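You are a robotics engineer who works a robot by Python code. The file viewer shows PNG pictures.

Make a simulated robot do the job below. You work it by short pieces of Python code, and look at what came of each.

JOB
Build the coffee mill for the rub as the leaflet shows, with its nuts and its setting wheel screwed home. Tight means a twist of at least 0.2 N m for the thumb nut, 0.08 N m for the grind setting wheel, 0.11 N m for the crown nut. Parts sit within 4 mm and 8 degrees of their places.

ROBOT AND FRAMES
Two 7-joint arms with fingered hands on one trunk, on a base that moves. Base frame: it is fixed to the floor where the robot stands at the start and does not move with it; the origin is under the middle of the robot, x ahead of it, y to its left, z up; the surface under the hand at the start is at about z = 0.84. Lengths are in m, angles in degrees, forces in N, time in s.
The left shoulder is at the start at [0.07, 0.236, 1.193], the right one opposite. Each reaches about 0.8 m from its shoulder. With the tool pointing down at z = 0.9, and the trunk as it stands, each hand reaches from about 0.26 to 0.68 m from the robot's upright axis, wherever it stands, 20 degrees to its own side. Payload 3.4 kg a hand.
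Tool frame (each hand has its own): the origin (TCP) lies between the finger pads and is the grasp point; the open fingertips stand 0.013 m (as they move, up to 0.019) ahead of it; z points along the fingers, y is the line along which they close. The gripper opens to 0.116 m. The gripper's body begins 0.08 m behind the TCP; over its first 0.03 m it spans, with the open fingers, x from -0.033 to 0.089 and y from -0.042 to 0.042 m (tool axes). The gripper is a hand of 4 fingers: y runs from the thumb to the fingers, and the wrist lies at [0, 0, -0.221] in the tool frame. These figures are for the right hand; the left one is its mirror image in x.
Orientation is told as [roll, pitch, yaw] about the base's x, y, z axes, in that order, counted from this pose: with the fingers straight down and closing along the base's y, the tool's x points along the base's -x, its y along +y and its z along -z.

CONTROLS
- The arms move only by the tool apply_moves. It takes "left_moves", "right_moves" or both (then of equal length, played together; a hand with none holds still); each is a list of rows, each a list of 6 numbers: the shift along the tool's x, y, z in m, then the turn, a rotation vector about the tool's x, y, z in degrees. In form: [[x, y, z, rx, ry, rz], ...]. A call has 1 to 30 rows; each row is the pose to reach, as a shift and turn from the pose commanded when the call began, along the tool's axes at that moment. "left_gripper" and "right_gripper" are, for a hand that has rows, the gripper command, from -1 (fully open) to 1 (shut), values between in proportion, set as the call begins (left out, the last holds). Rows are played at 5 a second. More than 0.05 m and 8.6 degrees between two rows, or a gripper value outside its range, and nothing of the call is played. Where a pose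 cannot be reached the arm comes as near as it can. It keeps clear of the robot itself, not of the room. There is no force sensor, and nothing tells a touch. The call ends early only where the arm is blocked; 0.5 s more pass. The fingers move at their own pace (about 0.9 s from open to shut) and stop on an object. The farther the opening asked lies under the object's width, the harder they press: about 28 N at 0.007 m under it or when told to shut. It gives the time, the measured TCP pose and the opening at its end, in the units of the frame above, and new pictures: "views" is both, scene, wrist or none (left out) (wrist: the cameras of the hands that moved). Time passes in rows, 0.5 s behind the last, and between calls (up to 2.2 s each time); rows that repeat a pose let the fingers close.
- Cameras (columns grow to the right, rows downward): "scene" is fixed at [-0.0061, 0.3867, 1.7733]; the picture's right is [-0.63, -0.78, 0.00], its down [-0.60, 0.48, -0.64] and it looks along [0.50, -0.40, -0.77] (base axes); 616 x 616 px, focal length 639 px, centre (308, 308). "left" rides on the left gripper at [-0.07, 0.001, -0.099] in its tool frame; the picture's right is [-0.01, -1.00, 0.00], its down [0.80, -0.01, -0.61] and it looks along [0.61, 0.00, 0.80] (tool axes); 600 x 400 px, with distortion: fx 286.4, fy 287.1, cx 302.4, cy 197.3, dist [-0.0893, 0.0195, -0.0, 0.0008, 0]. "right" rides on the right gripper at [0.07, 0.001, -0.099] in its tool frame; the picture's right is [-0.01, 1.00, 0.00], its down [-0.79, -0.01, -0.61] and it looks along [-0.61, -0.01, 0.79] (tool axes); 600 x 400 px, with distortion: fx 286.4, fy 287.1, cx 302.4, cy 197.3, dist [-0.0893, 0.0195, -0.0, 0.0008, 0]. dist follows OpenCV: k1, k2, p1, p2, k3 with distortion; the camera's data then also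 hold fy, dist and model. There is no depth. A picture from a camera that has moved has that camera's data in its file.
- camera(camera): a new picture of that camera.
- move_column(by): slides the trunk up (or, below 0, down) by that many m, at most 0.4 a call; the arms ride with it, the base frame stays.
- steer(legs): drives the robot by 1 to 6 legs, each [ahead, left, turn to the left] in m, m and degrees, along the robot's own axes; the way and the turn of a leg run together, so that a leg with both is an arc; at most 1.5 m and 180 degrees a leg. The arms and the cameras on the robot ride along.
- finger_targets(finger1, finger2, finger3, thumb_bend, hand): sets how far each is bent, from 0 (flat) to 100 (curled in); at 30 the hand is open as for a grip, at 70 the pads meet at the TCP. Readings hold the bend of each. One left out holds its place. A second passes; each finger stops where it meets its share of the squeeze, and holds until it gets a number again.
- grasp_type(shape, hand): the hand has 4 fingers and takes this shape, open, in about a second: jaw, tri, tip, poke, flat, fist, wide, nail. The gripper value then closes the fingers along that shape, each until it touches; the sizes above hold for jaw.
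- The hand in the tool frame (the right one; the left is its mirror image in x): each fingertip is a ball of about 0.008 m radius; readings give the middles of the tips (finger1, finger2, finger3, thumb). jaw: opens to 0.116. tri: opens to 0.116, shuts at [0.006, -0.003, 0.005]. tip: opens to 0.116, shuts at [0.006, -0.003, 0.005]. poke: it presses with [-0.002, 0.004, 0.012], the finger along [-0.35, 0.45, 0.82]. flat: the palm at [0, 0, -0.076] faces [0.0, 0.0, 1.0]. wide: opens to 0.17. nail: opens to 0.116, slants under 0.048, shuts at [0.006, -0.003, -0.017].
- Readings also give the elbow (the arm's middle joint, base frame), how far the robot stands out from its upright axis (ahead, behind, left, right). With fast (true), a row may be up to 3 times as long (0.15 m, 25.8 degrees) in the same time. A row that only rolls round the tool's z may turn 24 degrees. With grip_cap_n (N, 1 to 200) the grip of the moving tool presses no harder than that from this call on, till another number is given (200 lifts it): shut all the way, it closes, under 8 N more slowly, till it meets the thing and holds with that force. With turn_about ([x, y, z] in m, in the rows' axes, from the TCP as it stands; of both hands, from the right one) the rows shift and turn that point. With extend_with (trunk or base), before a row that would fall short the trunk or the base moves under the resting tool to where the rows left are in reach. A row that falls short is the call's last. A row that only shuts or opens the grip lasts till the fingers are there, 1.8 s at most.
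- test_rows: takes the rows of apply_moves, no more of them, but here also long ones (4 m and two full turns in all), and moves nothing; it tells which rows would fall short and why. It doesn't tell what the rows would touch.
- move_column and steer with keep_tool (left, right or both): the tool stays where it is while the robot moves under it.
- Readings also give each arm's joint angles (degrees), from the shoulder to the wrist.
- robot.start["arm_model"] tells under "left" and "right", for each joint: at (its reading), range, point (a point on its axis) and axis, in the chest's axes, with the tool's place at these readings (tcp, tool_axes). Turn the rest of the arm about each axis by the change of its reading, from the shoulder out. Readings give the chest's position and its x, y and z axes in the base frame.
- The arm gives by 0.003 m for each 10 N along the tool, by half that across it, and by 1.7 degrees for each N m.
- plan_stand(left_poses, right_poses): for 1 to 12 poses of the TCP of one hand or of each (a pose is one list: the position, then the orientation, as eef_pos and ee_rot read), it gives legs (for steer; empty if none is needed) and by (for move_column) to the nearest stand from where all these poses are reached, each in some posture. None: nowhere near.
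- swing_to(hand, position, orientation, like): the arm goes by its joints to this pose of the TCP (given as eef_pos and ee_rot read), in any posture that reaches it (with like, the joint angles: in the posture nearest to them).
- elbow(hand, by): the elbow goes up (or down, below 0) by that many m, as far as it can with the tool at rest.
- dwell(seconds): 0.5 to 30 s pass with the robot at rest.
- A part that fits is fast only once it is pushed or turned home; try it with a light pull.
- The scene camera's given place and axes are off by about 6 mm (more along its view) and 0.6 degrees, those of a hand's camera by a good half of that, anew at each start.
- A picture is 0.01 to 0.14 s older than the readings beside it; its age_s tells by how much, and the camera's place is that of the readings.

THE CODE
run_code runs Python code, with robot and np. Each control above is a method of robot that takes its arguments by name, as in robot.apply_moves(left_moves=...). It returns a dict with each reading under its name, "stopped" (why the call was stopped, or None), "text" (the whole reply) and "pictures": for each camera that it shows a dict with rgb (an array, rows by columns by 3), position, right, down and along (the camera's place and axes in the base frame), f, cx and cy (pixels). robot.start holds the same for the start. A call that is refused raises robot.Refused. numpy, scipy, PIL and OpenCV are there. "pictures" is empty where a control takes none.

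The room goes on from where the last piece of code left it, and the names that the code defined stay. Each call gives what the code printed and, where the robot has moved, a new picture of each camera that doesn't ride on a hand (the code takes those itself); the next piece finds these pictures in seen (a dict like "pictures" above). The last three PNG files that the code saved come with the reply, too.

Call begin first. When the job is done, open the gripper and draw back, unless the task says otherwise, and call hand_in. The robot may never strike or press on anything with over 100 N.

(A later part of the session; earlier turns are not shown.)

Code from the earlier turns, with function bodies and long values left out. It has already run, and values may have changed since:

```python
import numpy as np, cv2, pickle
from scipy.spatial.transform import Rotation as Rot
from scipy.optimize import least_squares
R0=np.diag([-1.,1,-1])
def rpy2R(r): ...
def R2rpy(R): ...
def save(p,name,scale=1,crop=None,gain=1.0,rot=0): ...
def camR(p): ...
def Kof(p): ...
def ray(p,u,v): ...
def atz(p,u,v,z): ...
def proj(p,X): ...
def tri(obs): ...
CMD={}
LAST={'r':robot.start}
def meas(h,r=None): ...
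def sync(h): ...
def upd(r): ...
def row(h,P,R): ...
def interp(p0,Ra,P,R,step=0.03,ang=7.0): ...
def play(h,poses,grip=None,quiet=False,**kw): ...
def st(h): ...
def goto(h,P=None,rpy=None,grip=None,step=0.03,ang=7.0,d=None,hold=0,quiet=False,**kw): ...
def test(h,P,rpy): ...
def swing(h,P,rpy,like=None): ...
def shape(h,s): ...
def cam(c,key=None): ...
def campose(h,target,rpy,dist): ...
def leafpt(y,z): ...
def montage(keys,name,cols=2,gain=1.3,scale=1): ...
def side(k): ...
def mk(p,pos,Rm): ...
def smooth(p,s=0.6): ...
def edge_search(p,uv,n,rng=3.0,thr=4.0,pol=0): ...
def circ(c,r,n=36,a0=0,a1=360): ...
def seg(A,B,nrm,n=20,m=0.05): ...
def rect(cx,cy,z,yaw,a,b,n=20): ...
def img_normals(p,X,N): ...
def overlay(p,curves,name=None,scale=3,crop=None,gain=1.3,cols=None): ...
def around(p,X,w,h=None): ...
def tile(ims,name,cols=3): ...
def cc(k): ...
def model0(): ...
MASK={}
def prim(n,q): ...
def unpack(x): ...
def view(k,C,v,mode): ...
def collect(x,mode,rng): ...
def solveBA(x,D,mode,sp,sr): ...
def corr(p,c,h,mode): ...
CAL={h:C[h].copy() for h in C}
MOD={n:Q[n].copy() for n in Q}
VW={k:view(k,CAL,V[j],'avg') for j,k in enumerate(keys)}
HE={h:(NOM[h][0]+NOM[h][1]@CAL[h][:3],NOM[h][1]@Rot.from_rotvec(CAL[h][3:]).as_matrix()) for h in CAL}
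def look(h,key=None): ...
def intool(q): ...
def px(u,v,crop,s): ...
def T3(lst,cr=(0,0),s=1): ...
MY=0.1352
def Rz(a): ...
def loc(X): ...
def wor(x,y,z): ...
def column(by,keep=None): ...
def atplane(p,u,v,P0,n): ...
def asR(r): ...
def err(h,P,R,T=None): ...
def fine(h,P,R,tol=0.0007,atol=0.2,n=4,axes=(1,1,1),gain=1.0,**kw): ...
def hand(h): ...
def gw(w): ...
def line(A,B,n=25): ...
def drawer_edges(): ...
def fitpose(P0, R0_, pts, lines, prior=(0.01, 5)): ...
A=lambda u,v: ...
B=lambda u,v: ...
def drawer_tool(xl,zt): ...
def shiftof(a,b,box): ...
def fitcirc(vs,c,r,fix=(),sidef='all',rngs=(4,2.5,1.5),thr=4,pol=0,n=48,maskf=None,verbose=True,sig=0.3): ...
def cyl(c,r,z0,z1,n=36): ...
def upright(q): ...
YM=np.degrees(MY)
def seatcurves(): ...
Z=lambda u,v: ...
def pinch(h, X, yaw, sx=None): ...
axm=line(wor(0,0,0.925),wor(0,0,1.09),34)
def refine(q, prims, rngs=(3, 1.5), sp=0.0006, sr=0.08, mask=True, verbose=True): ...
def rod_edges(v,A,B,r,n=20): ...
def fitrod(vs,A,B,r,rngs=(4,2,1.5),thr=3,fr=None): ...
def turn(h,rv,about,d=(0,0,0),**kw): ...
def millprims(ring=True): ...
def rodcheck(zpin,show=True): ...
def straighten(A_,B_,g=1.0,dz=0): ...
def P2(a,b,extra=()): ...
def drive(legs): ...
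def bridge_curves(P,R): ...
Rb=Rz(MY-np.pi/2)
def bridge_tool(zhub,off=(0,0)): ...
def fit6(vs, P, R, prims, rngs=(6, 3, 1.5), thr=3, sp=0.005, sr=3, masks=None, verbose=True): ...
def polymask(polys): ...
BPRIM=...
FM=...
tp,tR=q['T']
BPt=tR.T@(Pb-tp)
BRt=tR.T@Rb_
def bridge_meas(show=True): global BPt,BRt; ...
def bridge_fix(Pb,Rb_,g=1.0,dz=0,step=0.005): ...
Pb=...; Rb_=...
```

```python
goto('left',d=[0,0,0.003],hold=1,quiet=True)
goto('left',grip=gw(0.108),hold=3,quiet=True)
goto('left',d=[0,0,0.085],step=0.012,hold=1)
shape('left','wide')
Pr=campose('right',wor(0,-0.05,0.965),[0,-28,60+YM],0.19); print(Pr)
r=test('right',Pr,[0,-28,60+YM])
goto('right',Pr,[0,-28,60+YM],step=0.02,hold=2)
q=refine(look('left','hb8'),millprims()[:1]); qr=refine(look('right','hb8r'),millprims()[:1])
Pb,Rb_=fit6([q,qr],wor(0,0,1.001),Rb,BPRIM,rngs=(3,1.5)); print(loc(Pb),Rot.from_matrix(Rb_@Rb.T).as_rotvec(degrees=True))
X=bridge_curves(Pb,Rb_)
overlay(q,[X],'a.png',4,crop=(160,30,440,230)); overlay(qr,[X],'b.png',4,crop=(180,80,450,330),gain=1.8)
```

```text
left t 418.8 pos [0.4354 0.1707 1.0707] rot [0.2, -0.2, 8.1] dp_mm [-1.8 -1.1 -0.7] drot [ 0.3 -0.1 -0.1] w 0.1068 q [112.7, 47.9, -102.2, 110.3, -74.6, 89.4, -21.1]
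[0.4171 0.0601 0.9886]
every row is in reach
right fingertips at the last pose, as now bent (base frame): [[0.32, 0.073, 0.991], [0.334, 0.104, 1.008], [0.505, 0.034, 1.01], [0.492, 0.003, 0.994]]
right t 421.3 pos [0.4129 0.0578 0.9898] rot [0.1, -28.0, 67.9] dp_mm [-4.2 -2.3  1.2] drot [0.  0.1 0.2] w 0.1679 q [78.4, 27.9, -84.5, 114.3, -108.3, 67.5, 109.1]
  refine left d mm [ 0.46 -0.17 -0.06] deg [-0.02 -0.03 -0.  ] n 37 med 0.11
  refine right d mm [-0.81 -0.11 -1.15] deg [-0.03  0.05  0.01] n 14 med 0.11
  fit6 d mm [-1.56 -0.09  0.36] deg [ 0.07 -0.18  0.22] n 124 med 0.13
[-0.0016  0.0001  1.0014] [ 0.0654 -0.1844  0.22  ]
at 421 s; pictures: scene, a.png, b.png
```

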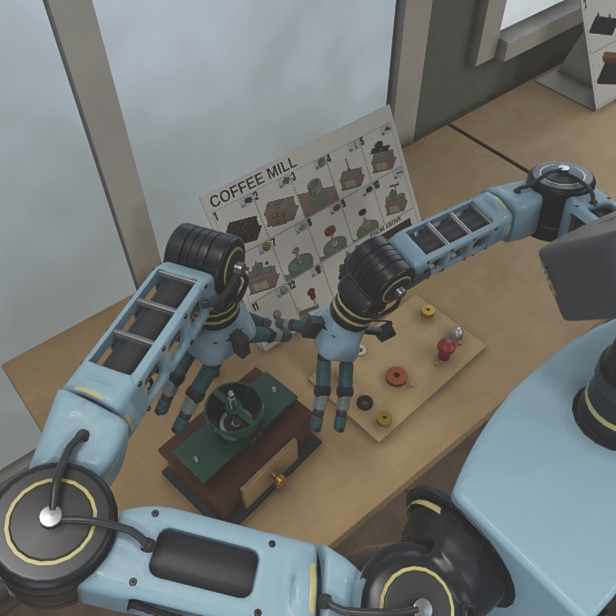

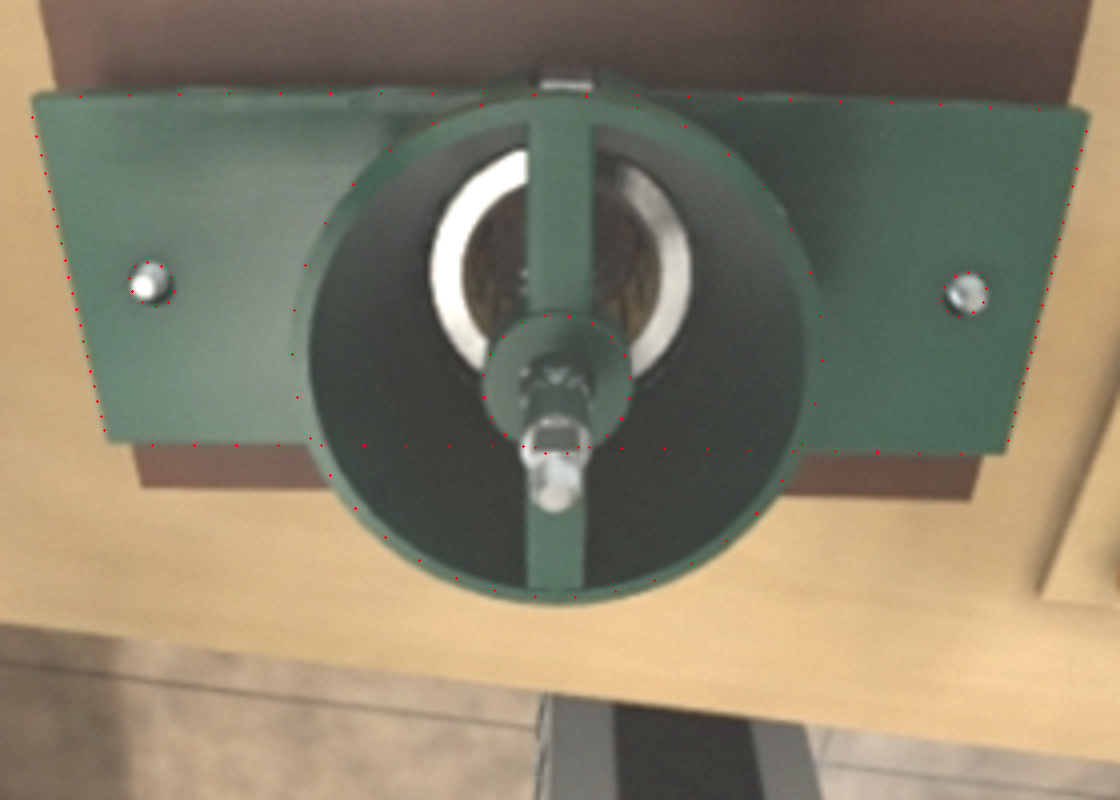

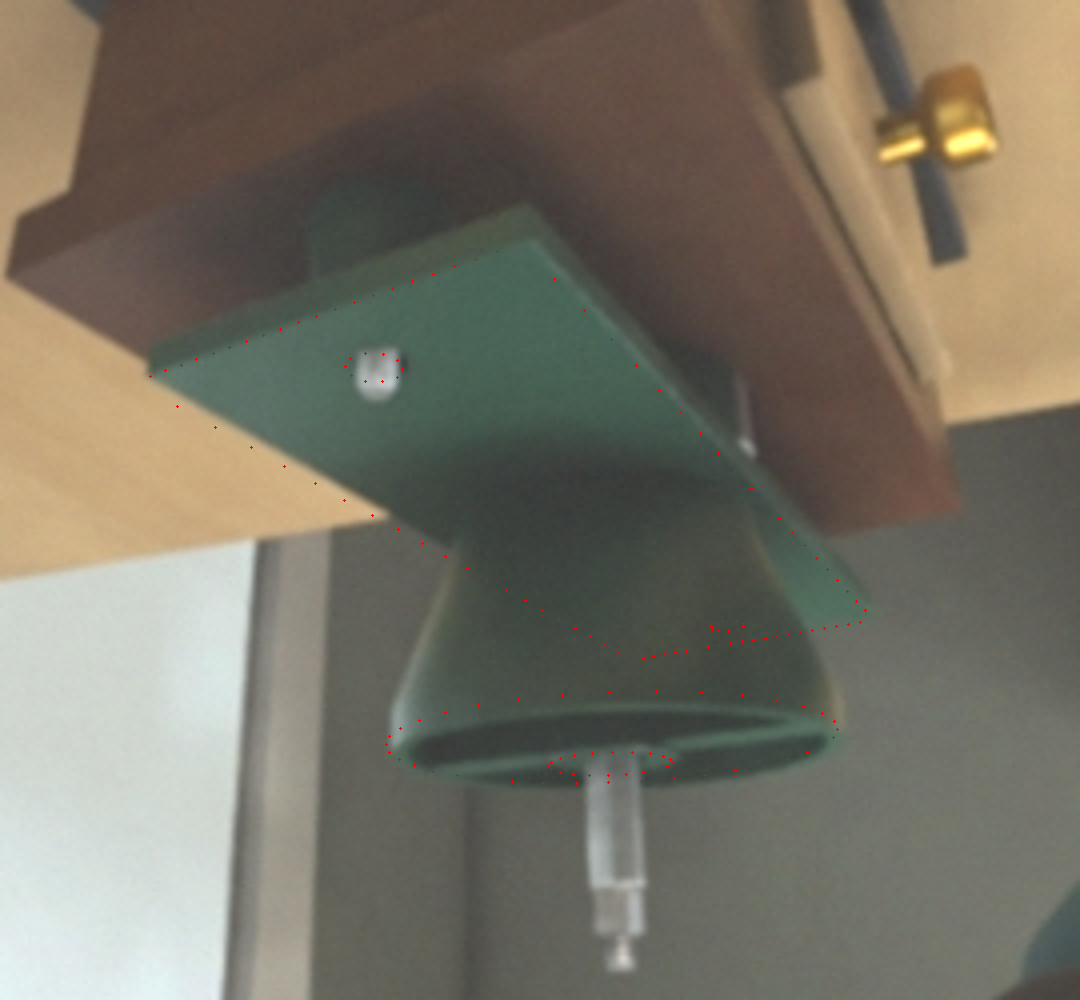

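```python
goto('right',d=[0,-0.08,0.06],quiet=True)
goto('right',[0.40,-0.28,1.05],[0,0,150],quiet=True)
ks=[]
for i,(t,rpy,d) in enumerate([(wor(0,0,0.96),[0,-25,YM],0.26),(wor(0,0,0.96),[0,-5,YM-80],0.27),(wor(0,0,0.96),[0,-10,YM+45],0.26),(wor(0,0,0.96),[0,0,YM+100],0.27),(wor(0,0,0.96),[0,0,YM+135],0.27)]):
    P=campose('left',t,rpy,d); P[2]=max(P[2],1.075); print(P)
    if i==2: goto('left',[0.47,0.17,1.09],[0,-10,0],quiet=True)
    goto('left',P,rpy,hold=2,quiet=True)
    if LAST.get('bad'): break
    look('left','as%d'%i); ks.append('as%d'%i)
montage(ks+['hb8'],'a.png',gain=1.2)
```

```text
[0.469  0.1735 1.0939]
[0.4587 0.089  1.0821]
[0.4763 0.2238 1.0802]
[0.406  0.2602 1.075 ]
[0.3591 0.2278 1.075 ]
at 440 s; pictures: scene, a.png
```

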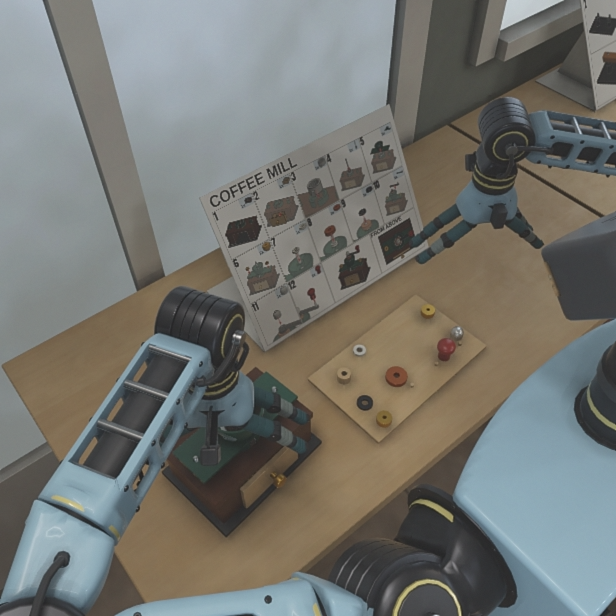

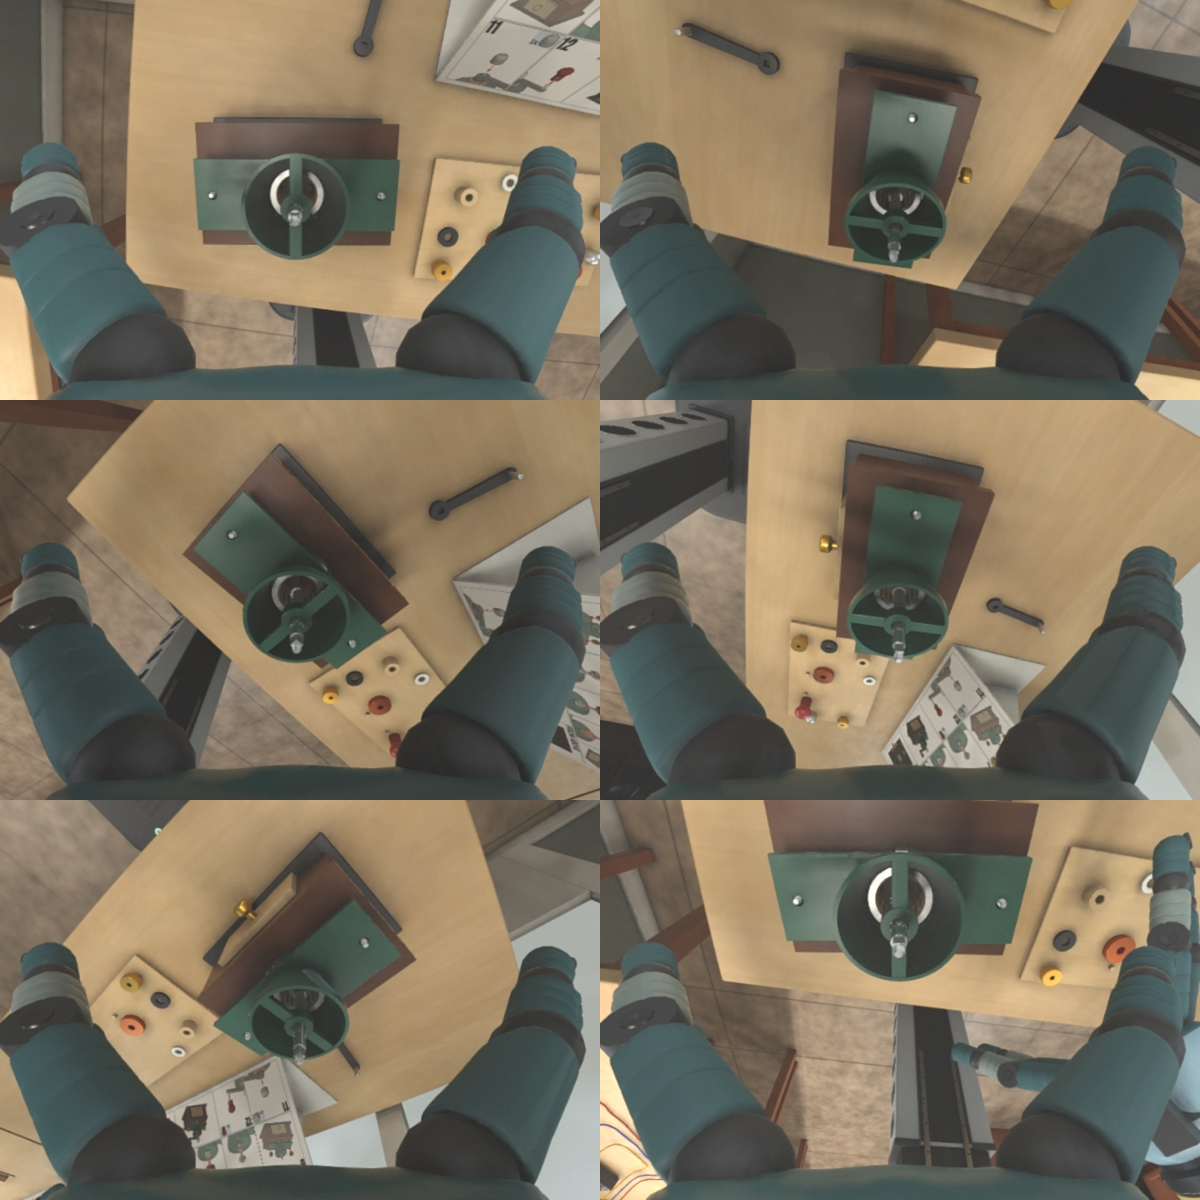

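```python
lib8=r'''
def hull(v,X):
    uv=proj(v,X); return cv2.convexHull(np.clip(uv,-3000,3000).astype(np.float32))
def inside(h,uv,m=0): return np.array([cv2.pointPolygonTest(h,(float(a),float(b)),True)>-m for a,b in uv])
def asm_prims(A):
    # A: cx,cy,yaw,dz, plate top z, half w, half l, rim z, rim r, rim inner r, plate bottom z
    cx,cy,yw,dz,zp,hw,hl,zr,rr,ri,zb=A; e=np.array([np.cos(yw),np.sin(yw)]); m=MOD['mill']
    return [('mill',*rect(cx+0.0029*e[0],cy+0.0029*e[1],0.9286+dz,yw,0.0628,0.0998,n=36),'far'),
            ('plate',*rect(cx,cy,zp+dz,yw,hw,hl,n=36),'far'),('plate',*rect(cx,cy,zb+dz,yw,hw,hl,n=36),'near'),
            ('rim',*circ([cx,cy,zr+dz],rr,60),'far'),('rim',circ([cx,cy,zr+dz],ri,60)[0],-circ([0,0,0],1,60)[1],'far')]
def asm_collect(v,A,rng,extra=None,thr=4):
    pr=asm_prims(A); cx,cy=A[:2]
    hh=hull(v,np.vstack([circ([cx,cy,A[7]],A[8])[0],circ([cx,cy,A[7]-0.006],A[8])[0],circ([cx,cy,A[4]],0.031)[0]])); hp=hull(v,np.vstack([rect(cx,cy,z,A[2],A[5],A[6],n=2)[0] for z in(A[4],A[10])]))
    hs=hull(v,np.vstack([circ([cx,cy,1.0],0.006)[0],circ([cx,cy,1.037],0.006)[0]]))
    D=[]
    for j,(n,X,N,mode) in enumerate(pr):
        cz=(X-v['position'])@camR(v); m=(cz[:,2]>0.03)&(np.hypot(cz[:,0],cz[:,1])<1.3*cz[:,2])
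        f=((v['position']-X)*N).sum(1); m&=(f<0.002) if mode=='far' else (f>0.002)
        I=np.where(m)[0]
        if len(I)<2: continue
        uv,nn=img_normals(v,X[I],N[I]); e,ok,b=edge_search(v,uv,nn,rng,thr)
        if n!='rim': ok&=~inside(hh,uv,4)
        if n=='mill': ok&=~inside(hp,uv,4)
        ok&=~inside(hs,uv,3)
        if extra is not None:
            ui=np.clip(np.round(uv).astype(int),0,[599,399]); ok&=~extra[ui[:,1],ui[:,0]]
        if ok.sum()>1: D.append((j,I[ok],e[ok],nn[ok]))
    return D
def moved(q,x):
    tp=q['T'][0]; dR=Rot.from_rotvec(x[3:]).as_matrix(); o=mk(q,tp+x[:3]+dR@(q['position']-tp),dR@camR(q)); o['T']=(tp+x[:3],dR@q['T'][1]); return o
def rob(r,s=0.3): r=r/s; return np.sign(r)*np.sqrt(np.log1p(r*r))*0.6
def asm_fit(vs,A,free,rngs=(3,1.5),masks=None,sp=0.0005,sr=0.07):
    A=np.array(A,float); nf=len(free); x=np.r_[A[free],np.zeros(6*len(vs))]
    for v in vs: smooth(v)
    def un(x):
        B=A.copy(); B[free]=x[:nf]; return B,x[nf:].reshape(-1,6)
    for rng in rngs:
        B,V=un(x); DD=[asm_collect(moved(v,V[i]),B,rng,masks[i] if masks else None) for i,v in enumerate(vs)]
        def rr(x):
            B,V=un(x); pr=asm_prims(B); out=[]
            for i,v in enumerate(vs):
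                p=moved(v,V[i]); out+=[((proj(p,pr[j][1][I])-e)*nn).sum(1) for j,I,e,nn in DD[i]]
            return np.concatenate(out)
        def res(x):
            B,V=un(x); return np.r_[rob(rr(x),max(0.3,rng/6)),(V[:,:3]/sp).ravel(),(np.degrees(V[:,3:])/sr).ravel()]
        x=least_squares(res,x,x_scale=1e-3,max_nfev=25).x
    B,V=un(x); r=rr(x)
    return B,[moved(v,V[i]) for i,v in enumerate(vs)],V,(len(r),np.round(np.median(np.abs(r)),2))
def fingermask(q,pad=4,other=None):
    # mask of the own fingers and palm from the read tips
    h=q['h']; u=intool(q); m=np.zeros((400,600),np.uint8); m[360:]=1
    for t in np.array(q['tips']):
        s=np.sign(t[1]) if abs(t[1])>0.002 else 1; b=np.array([t[0],s*0.027,-0.078]); dvec=t-b; L=np.linalg.norm(dvec[1:]); l1=0.0475; l2=0.046
        a=min(l1,(l1*l1-l2*l2+L*L)/(2*L)); hgt=np.sqrt(max(l1*l1-a*a,0)); e=dvec/np.linalg.norm(dvec); nrm=np.array([0,e[2],-e[1]]); nrm=nrm*np.sign(nrm[1]*s)
        k=b+a*e+hgt*nrm
        for A_,B_,r in((t,k,0.0095),(k,b,0.012)):
            for X in np.linspace(A_,B_,14):
                z=((X-u['position'])@camR(u))[2]; c=proj(u,X); cv2.circle(m,(int(c[0]),int(c[1])),int(286*r/z*1.15+pad),1,-1)
    return m>0
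def look(h,key=None):
    p=cam(h,key); q=corr(p,CAL[h],h,'avg'); Rt=camR(q)@HE[h][1].T
    q['T']=(q['position']-Rt@HE[h][0],Rt); q['h']=h; q['tips']=np.array(LAST['r'][h+'_fingertips'])
    if key: VW[key]=q
    return q
def asm_draw(A): return np.vstack([p[1] for p in asm_prims(A)])
def reg(q,extra=None,verbose=False):
    m=fingermask(q)
    if extra is not None: m=m|extra
    B,vs,V,info=asm_fit([q],ASM,[],masks=[m])
    if verbose: print('  reg',q['h'],np.round(V[0,:3]*1000,2),np.round(np.degrees(V[0,3:]),2),info)
    return vs[0]
'''
open('lib8.py','w').write(lib8); exec(lib8)
A0=np.array([0.4339,0.1697,MY,0,0.9545,0.034,0.094,1.000,0.042,0.039,0.950])
vs=[VW[k] for k in ks+['hb8']]
ASM,vs2,V,info=asm_fit(vs,A0,[0,1,2,3,4,5,6,7,8,9,10],masks=[MASK['left']]*6); print(ASM,np.degrees(ASM[2]),info); print(np.round(V[:,:3]*1000,2))
tile([overlay(v,[asm_draw(ASM)],None,3,around(v,wor(0,0,0.96),115)) for v in vs2[:4]],'a.png',2)
```

```text
[ 0.4327  0.1705  0.135  -0.0002  0.9556  0.0338  0.0936  1.0019  0.0417  0.0386  0.953 ] 7.733781123588274 (1112, np.float64(0.16))
[[ 0.24  0.42  0.14]
 [-0.37 -0.42  0.29]
 [-0.02 -0.14 -0.11]
 [-0.22 -0.82  0.23]
 [ 0.23  0.45 -0.56]
 [ 0.14  0.5   0.01]]
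at 440 s; pictures: a.png
```

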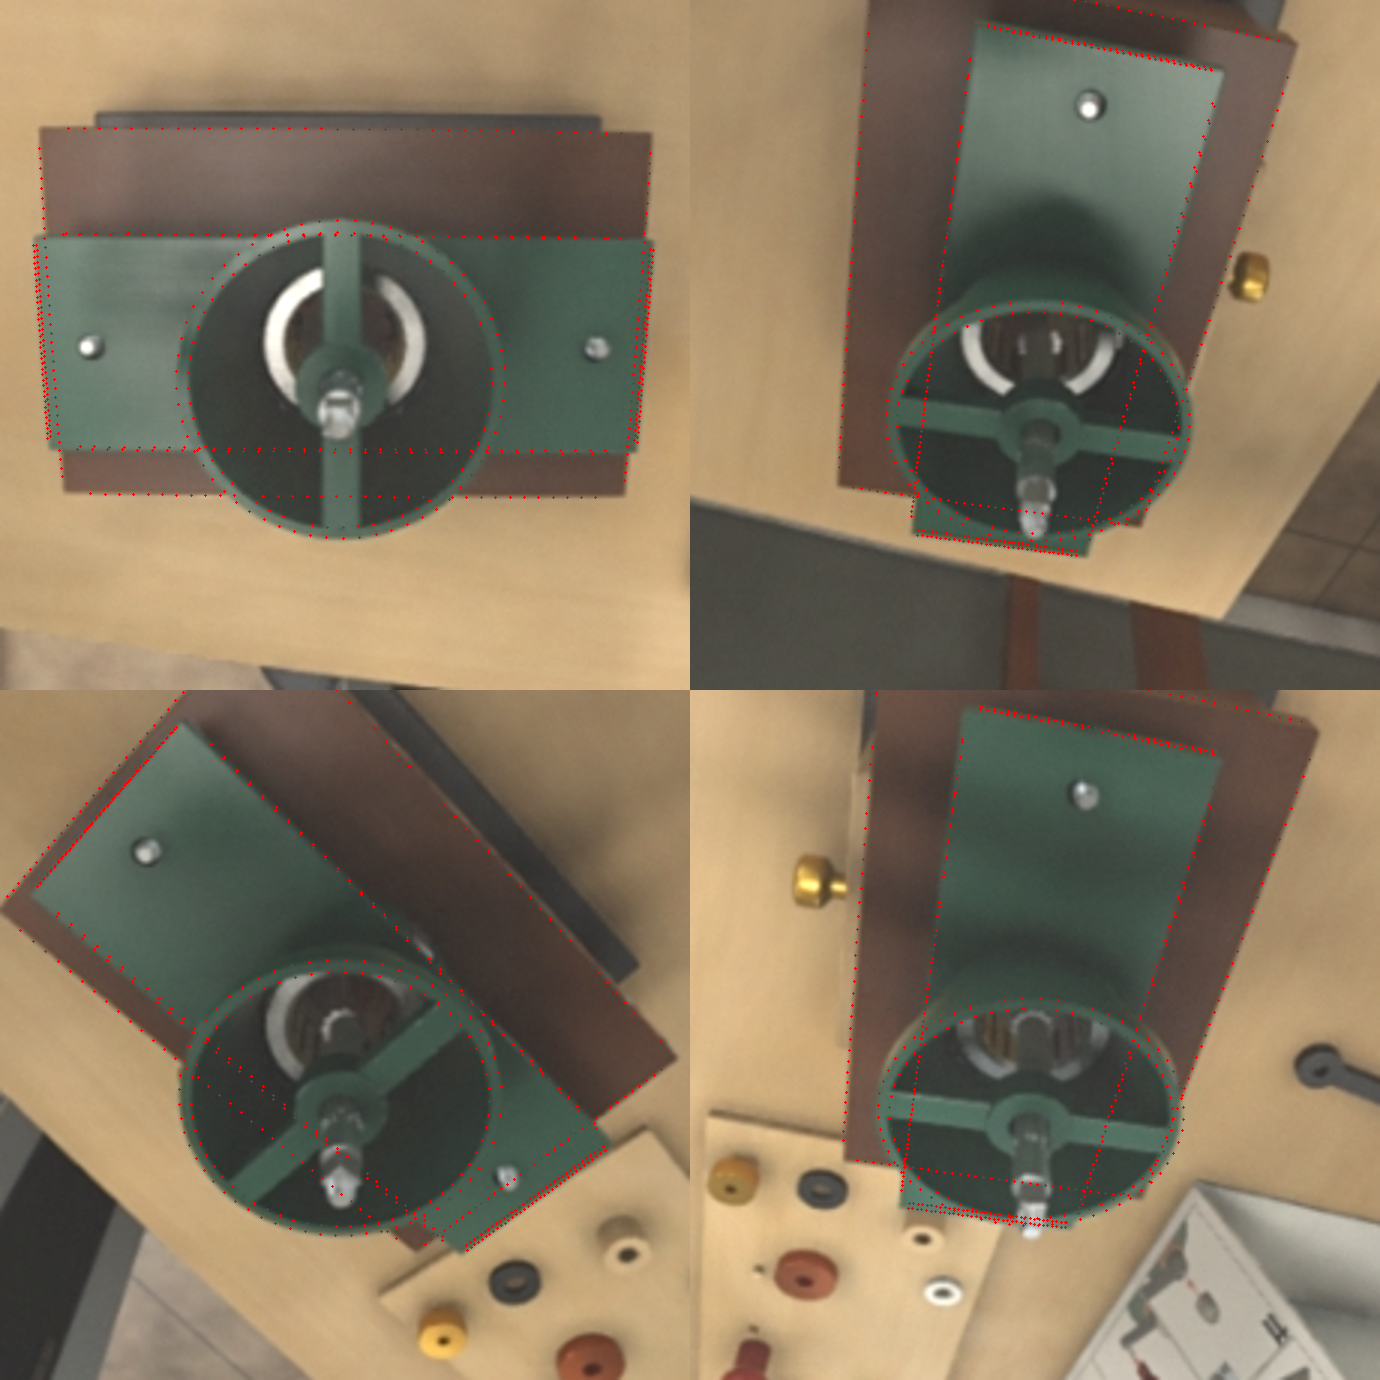

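```python
_ap=asm_prims
def asm_prims(A): return [p for j,p in enumerate(_ap(A)) if j!=2]
ASM[10]=0.951
ASM,vs2,V,info=asm_fit(vs,ASM,[0,1,2,3,4,5,6,7,8,9],masks=[MASK['left']]*6,rngs=(1.5,)); print(ASM,info)
MC=np.array([ASM[0],ASM[1],0]); MY=ASM[2]; ex,ey=Rz(MY)[:,0],Rz(MY)[:,1]; YM=np.degrees(MY)
for n in('bw','ow','n1'):
    c=fitcirc([vs2[i] for i in(0,2,3,4,5)],MOD[n][:3],MOD[n][3],fix='r',sidef='far',verbose=False); print(n,(c-MOD[n])[:3]*1000)
def pk(i,u,v):
    b=around(vs2[i],np.array([0.4339,0.1697,0.96]),115); return (vs2[i],*px(u-690*(i%2),v-690*(i//2),b[:2],3))
for n,l in {'studL':[pk(0,89,347),pk(2,145,852),pk(3,1085,798)],'studR':[pk(0,599,349),pk(1,1089,108),pk(2,509,1181)],'tip':[pk(0,339,426),pk(1,1033,530),pk(2,340,1196),pk(3,1031,1229)]}.items():
    X,e=tri(l); print(n,loc(X),e)
qr=reg(VW['hb8r'],verbose=True) if 'tips' in VW['hb8r'] else asm_fit([VW['hb8r']],ASM,[],masks=[MASK['right']])[1][0]
nrm=qr['position']-wor(0,0,0); nrm[2]=0; nrm/=np.linalg.norm(nrm)
for n,uv in {'tip top':(622,968),'sq top':(620,933),'sq bottom':(618,886),'hub':(613,762)}.items(): print(n,loc(atplane(qr,*px(*uv,(180,80),4),wor(0,0,0),nrm)))
for n,uv in {'stud top':(378,391),'stud bottom':(378,362)}.items(): print(n,loc(atplane(qr,*px(*uv,(180,80),4),wor(0,-0.078,0),nrm)))
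```

```text
[ 0.4328  0.1702  0.1343 -0.0002  0.9556  0.0338  0.0935  1.0017  0.0418  0.0387  0.951 ] (911, np.float64(0.14))
bw [-0.4946  0.6468  0.3113]
ow [-0.5544  0.4308  0.2452]
n1 [-0.2651  0.7765  0.6744]
studL [-0.0003  0.0776  0.9574] [[0.2, 0.1], [0.0, 0.6], [0.7, -0.5]]
studR [ 0.0004 -0.0781  0.9584] [[0.0, 0.3], [-0.8, -0.4], [-0.4, 0.2]]
tip [ 0.0004 -0.      1.038 ] [[-0.5, 1.0], [-0.2, -0.8], [-0.4, 0.4], [1.0, 0.1]]
tip top [ 0.0003 -0.0001  1.0395]
sq top [ 0.0004 -0.0002  1.0336]
sq bottom [ 0.0003 -0.0001  1.0255]
hub [ 0.0002 -0.0001  1.0032]
stud top [ 0.0005 -0.0782  0.9605]
stud bottom [ 0.0006 -0.0783  0.9555]
at 440 s; pictures: none, as the robot has not moved
```

```python
lib9=r'''
SX={'left':-0.019,'right':0.019}
def pinch_pt(q):
    tp,tR=q['T']; return tp+tR@np.array([SX[q['h']],0,0.0045])
def centre_on(h,c,r,zpin,sx=None,n=4,tol=0.0004,sidef='far',rngs=(6,3,1.5),maskf=None,thr=4):
    # servo so that the pinch point (or tool x=sx) is over the circle c (top face, radius r), tips' middle at height zpin
    c=np.array(c,float)
    for i in range(n+1):
        q=look(h,'pk'); f=fitcirc([q],c,r,fix='zr',sidef=sidef,rngs=rngs,verbose=False,maskf=maskf,thr=thr); tp,tR=q['T']
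        pp=tp+tR@np.array([SX[h] if sx is None else sx,0,0.0045]); e=np.r_[f[:2],zpin]-pp
        print('  centre err mm',np.round(e*1000,1),'circle off',np.round((f[:2]-c[:2])*1000,1))
        if (np.abs(e[:2]).max()<tol and abs(e[2])<0.0008) or i==n: break
        if np.linalg.norm(e)>0.008: print('too far'); break
        goto(h,d=e*np.array([0.75,0.75,0.6]),quiet=True,hold=1)
    overlay(q,[circ(f[:3],r)[0],pp],'a.png',5,crop=around(q,c,110,80),gain=1.4)
    return q,f
def inhand(h,r,z0,xy=None,fix='zr',sidef='far',key=None,maskf=None,rngs=(6,3,1.5),name=None,thr=4):
    # circle of a held part in the upright tool frame (world = P + Rz(yaw) u)
    q=look(h,key); u=upright(q); xy=xy if xy is not None else [-SX[h],0]
    f=fitcirc([u],[xy[0],xy[1],z0],r,fix=fix,sidef=sidef,maskf=maskf,rngs=rngs,thr=thr)
    if name: overlay(u,[circ(f[:3],f[3])[0]],name,5,crop=around(u,f[:3],110,80),gain=1.4)
    return q,f
'''
open('lib9.py','w').write(lib9); exec(lib9)
goto('left',[0.36,0.10,1.09],[0,0,60],quiet=True)
shape('left','jaw')
N1=np.array([0.3360,-0.0440,0.8658])
P,R=pinch('left',[N1[0],N1[1],0.8600],0)
goto('left',[P[0],P[1],1.05],R,quiet=True,grip=gw(0.040))
goto('left',P+[0,0,0.02],R,step=0.025,hold=1)
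q,f=centre_on('left',N1,0.0127,0.880,n=1)
goto('left',d=[0,0,-0.020],step=0.007,hold=1,quiet=True)
q,f=centre_on('left',N1,0.0127,0.860)
```

```text
left t 448.4 pos [ 0.3165 -0.0435  0.8838] rot [0.2, -0.1, 0.1] dp_mm [-0.5  0.5 -0.7] drot [ 0.2 -0.1  0.1] w 0.0389 q [94.5, 5.1, -113.5, 107.5, -92.9, 66.9, 12.2]
  centre err mm [ 0.4 -0.7 -0.3] circle off [ 0.4 -0.2]
  centre err mm [-0.8  0.2  0.2] circle off [ 0.1 -0.6]
  centre err mm [ 0.5 -0.5 -0.1] circle off [ 0.  -0.8]
  centre err mm [ 0.3 -0.2  0.4] circle off [-0.  -0.7]
at 450 s; pictures: scene, a.png
```

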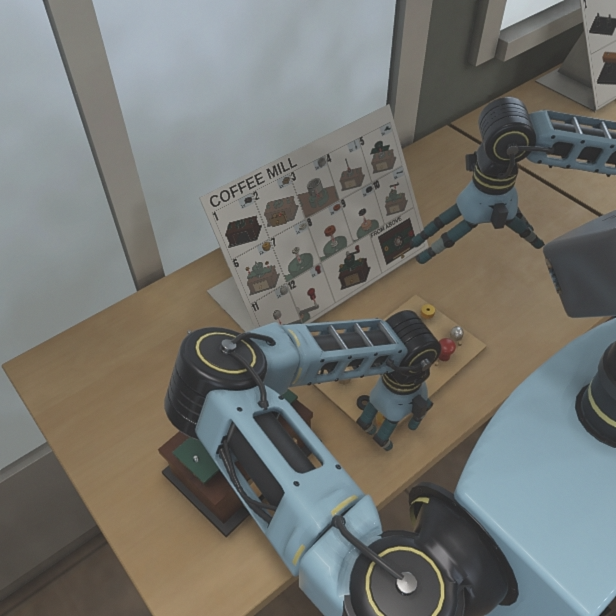

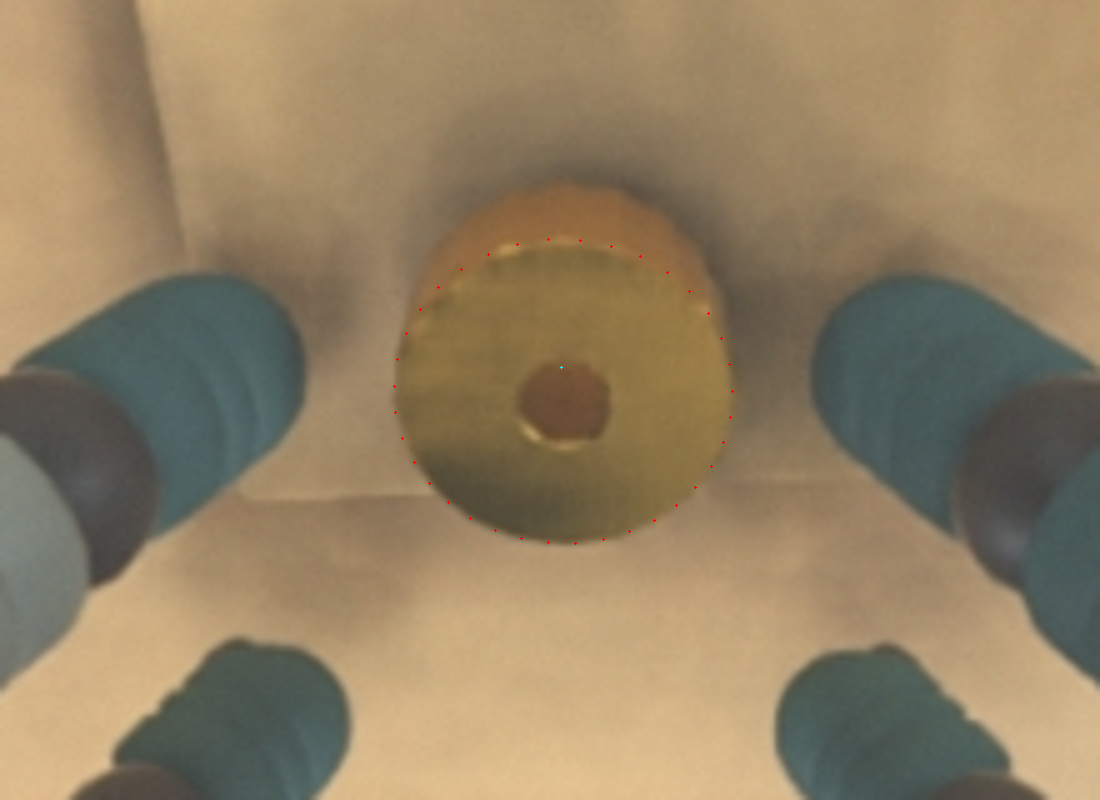

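```python
goto('left',grip=1,hold=5,grip_cap_n=16); hand('left')
q,f0=inhand('left',0.0127,0.0013,key='n1a')
goto('left',d=[0,0,0.03],step=0.008,hold=1); hand('left')
q,f=inhand('left',0.0127,0.0013,key='n1b',name='a.png')
fitcirc([upright(q)],f[:3],0.0127,fix='r',sidef='all',rngs=(2,1.5)); fitcirc([upright(q)],f[:3],0.0034,fix='z',sidef='all',rngs=(2,1.5))
```

```text
left t 453.2 pos [ 0.3159 -0.0449  0.8641] rot [0.4, -0.2, 0.3] dp_mm [-1.7 -0.  -0.2] drot [ 0.4 -0.2  0.3] w 0.0128 q [92.3, 4.0, -115.5, 105.6, -95.1, 65.3, 12.4]
  left w 0.0128 bend [62.0, 72.0, 71.0, 64.0] tips mm [[-19.0, 20.2, 4.3], [19.6, 3.9, 3.2], [19.9, -6.2, 3.8], [-18.7, -15.2, 4.1]]
  circ [0.0184 0.0024 0.0013 0.0127] n 22 med 0.1
left t 454.5 pos [ 0.3162 -0.0461  0.8953] rot [0.4, -0.2, 0.3] dp_mm [-1.4 -1.2  1. ] drot [ 0.4 -0.2  0.3] w 0.0128 q [95.3, 5.4, -112.1, 107.9, -91.8, 68.1, 12.1]
  left w 0.0128 bend [62.0, 72.0, 71.0, 64.0] tips mm [[-19.0, 20.2, 4.3], [19.6, 3.9, 3.2], [19.9, -6.2, 3.8], [-18.7, -15.2, 4.1]]
  circ [0.0184 0.0024 0.0013 0.0127] n 25 med 0.13
  circ [0.0189 0.0023 0.002  0.0127] n 40 med 0.09
  circ [0.0189 0.0025 0.0013 0.0034] n 45 med 0.2
at 455 s; pictures: scene, a.png
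```

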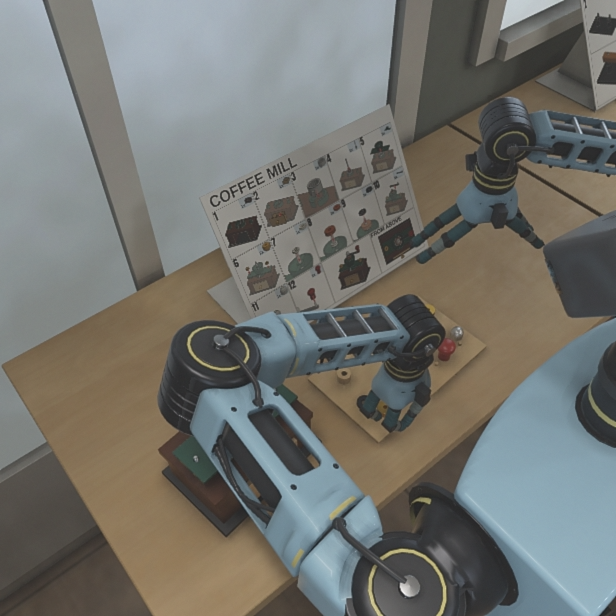

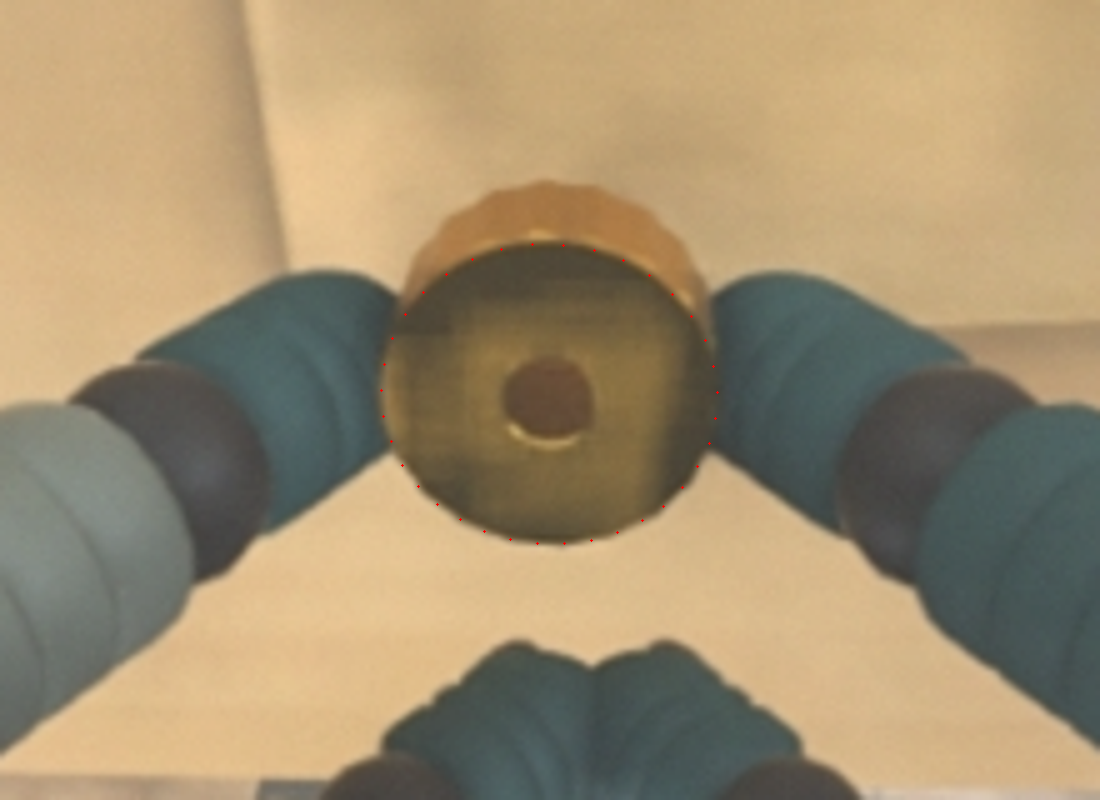

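```python
NIN=np.array([0.0188,0.0024,0.0017])
def held(h,X,yaw,u):
    return np.array(X)-Rz(np.radians(yaw))@u, rpy2R([0,0,yaw])
goto('left',d=[0.02,0,0.18],step=0.03,quiet=True)
SL=wor(0,0.078,0.960)
P,R=held('left',SL+[0,0,0.018+0.020],YM-90,NIN)
goto('left',[0.40,0.17,1.085],[0,0,-30],quiet=True)
goto('left',[P[0],P[1],1.07],R,quiet=True)
goto('left',P,R,step=0.012,hold=2)
rpy=[0,-25,45]; Pr=campose('right',SL+[0,0,0.005],rpy,0.26); print(Pr)
goto('right',[0.36,-0.05,1.06],[0,-10,70],quiet=True)
r=test('right',Pr,rpy)
if 'every row' in r['text']: goto('right',Pr,rpy,step=0.02,hold=2)
q=reg(look('left','n1c'),verbose=True); qr=reg(look('right','n1cr'),verbose=True)
def nutcurves(q,u):
    tp,tR=q['T']; Ru=tR@R0; return np.vstack([circ([0,0,0],0.0127)[0],circ([0,0,-0.0125],0.0127)[0],circ([0,0,-0.018],0.009,20)[0]])@Ru.T+tp+Ru@u
X=nutcurves(q,NIN); stud=cyl(SL,0.003,0.9555,0.960,12)
overlay(q,[asm_draw(ASM),X,stud],'a.png',3,crop=(100,0,500,280)); overlay(qr,[asm_draw(ASM),X,stud],'b.png',5,crop=around(qr,SL,110,80),gain=1.6)
```

```text
left t 464.0 pos [0.4155 0.264  0.9999] rot [0.2, 0.1, -82.2] dp_mm [-1.9 -1.8  3.6] drot [ 0.1 -0.2  0.1] w 0.0128 q [95.9, 68.0, -95.9, 118.5, -88.6, 88.5, -121.7]
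[0.3344 0.1582 1.024 ]
every row is in reach
right fingertips at the last pose, as now bent (base frame): [[0.25, 0.206, 1.028], [0.272, 0.232, 1.046], [0.406, 0.099, 1.045], [0.382, 0.075, 1.03]]
right t 470.3 pos [0.3297 0.1553 1.0236] rot [0.1, -24.9, 45.2] dp_mm [-4.7 -2.9 -0.4] drot [-0.   0.1  0.2] w 0.1691 q [86.7, -0.3, -86.7, 110.6, -114.8, 83.8, 155.9]
  reg left [-0.66 -0.43  0.65] [-0.02  0.05 -0.  ] (37, np.float64(0.15))
  reg right [-0.02  0.52  0.15] [ 0.05 -0.1  -0.03] (154, np.float64(0.16))
at 470 s; pictures: scene, a.png, b.png
```

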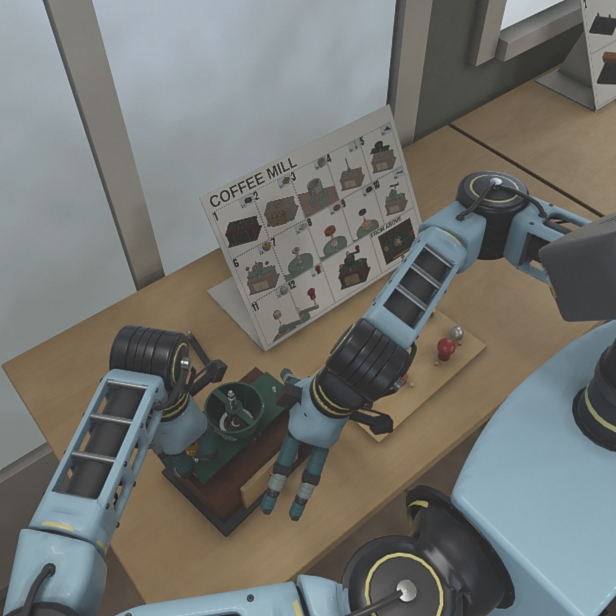

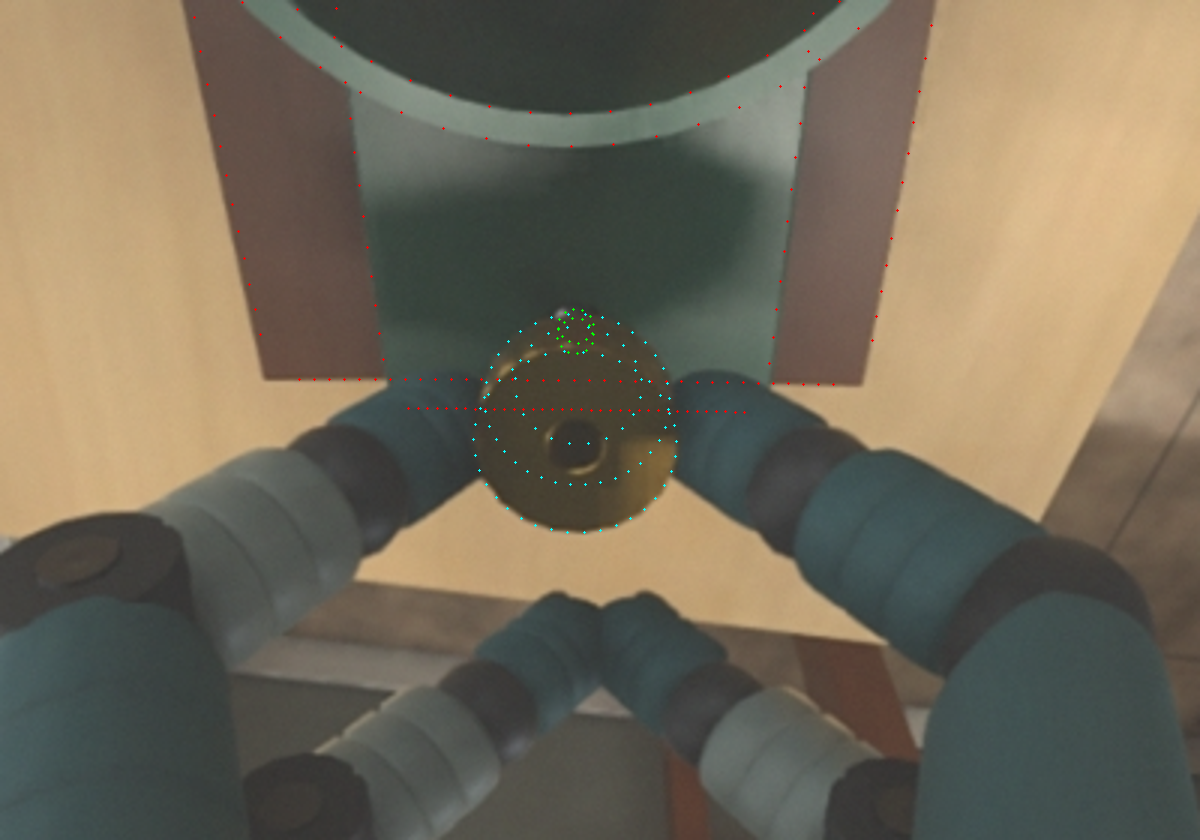

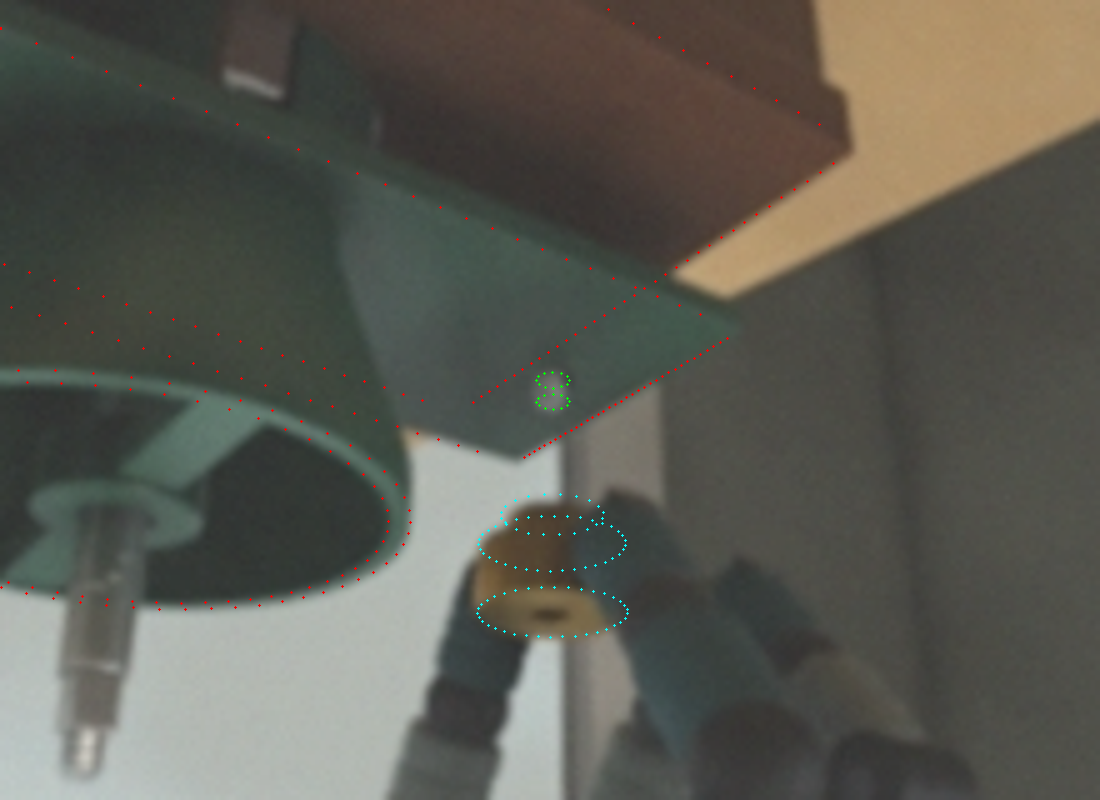

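```python
def part_meas(h,u,r,target,obs=True,show=True,curves=None,sidef='far',maskf=None):
    o='right' if h=='left' else 'left'
    q=reg(look(h,'pm')); tp,tR=q['T']; c0=tp+tR@R0@u
    f=fitcirc([q],c0,r,fix='zr',sidef=sidef,rngs=(3,1.5),verbose=False,maskf=maskf); out=f[:3]
    s='hand: '+str(np.round((loc(f[:3])-loc(target))*1000,1))+' slip '+str(np.round((R0@tR.T@(f[:3]-c0))*1000,1))
    if obs:
        qo=reg(look(o,'pmo')); g=fitcirc([q,qo],f[:3],r,fix='r',sidef=sidef,rngs=(2.5,1.5),verbose=False,maskf=maskf); out=g[:3]
        s+=' both: '+str(np.round((loc(g[:3])-loc(target))*1000,1))
    print(s,'| tool z',round(tp[2],4),'cmd',round(CMD[h][0][2],4),'yaw',np.round(R2rpy(tR),2),'cmd',np.round(R2rpy(CMD[h][1])[2],2))
    if show:
        cv=[circ(out,r)[0],line(target-[0,0,0.005],target+[0,0,0.025],16)]
        ims=[overlay(q,cv,None,5,crop=around(q,c0,70,60),gain=1.4)]
        if obs: ims.append(overlay(qo,cv,None,8,crop=around(qo,c0-[0,0,0.01],44,38),gain=1.9 if o=='right' else 1.4))
        tile(ims,'a.png',2)
    return out,q
def servo(h,u,r,target,ztop,n=3,tol=0.00035,g=0.75,**kw):
    for i in range(n+1):
        c,q=part_meas(h,u,r,target,**kw); e=np.r_[target[:2],ztop]-c
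        if (np.abs(e[:2]).max()<tol and abs(e[2])<0.0008) or i==n: return c,q
        e[:2]*=g
        if abs(e[2])<0.002: e[2]*=g
        goto(h,d=e,step=0.004,hold=1,quiet=True)
c,q=servo('left',NIN,0.0127,SL,0.960+0.018+0.003,n=4)
```

```text
hand: [-1.1 -1.4 41.2] slip [0.1 0.  0. ] both: [-1.1 -1.6 41.5] | tool z 0.9995 cmd 0.9963 yaw [  0.13   0.06 -82.1 ] cmd -82.31
hand: [ 0.4  0.  19. ] slip [0.1 0.  0. ] both: [ 0.3 -1.2 20.7] | tool z 0.9773 cmd 0.9758 yaw [  0.22   0.09 -82.07] cmd -82.31
hand: [-0.2  0.5 19.3] slip [0.2 0.  0. ] both: [-0.2 -0.5 20.6] | tool z 0.9776 cmd 0.9761 yaw [  0.22   0.07 -82.09] cmd -82.31
hand: [-0.4  0.2 19.8] slip [ 0.2  0.  -0. ] both: [-0.5 -1.1 21.7] | tool z 0.9781 cmd 0.9764 yaw [  0.21  -0.   -82.07] cmd -82.31
hand: [ 0.   1.6 20.3] slip [0.2 0.  0. ] both: [-0.   0.6 21.8] | tool z 0.9787 cmd 0.9759 yaw [  0.23   0.05 -82.09] cmd -82.31
at 474 s; pictures: scene, a.png
```

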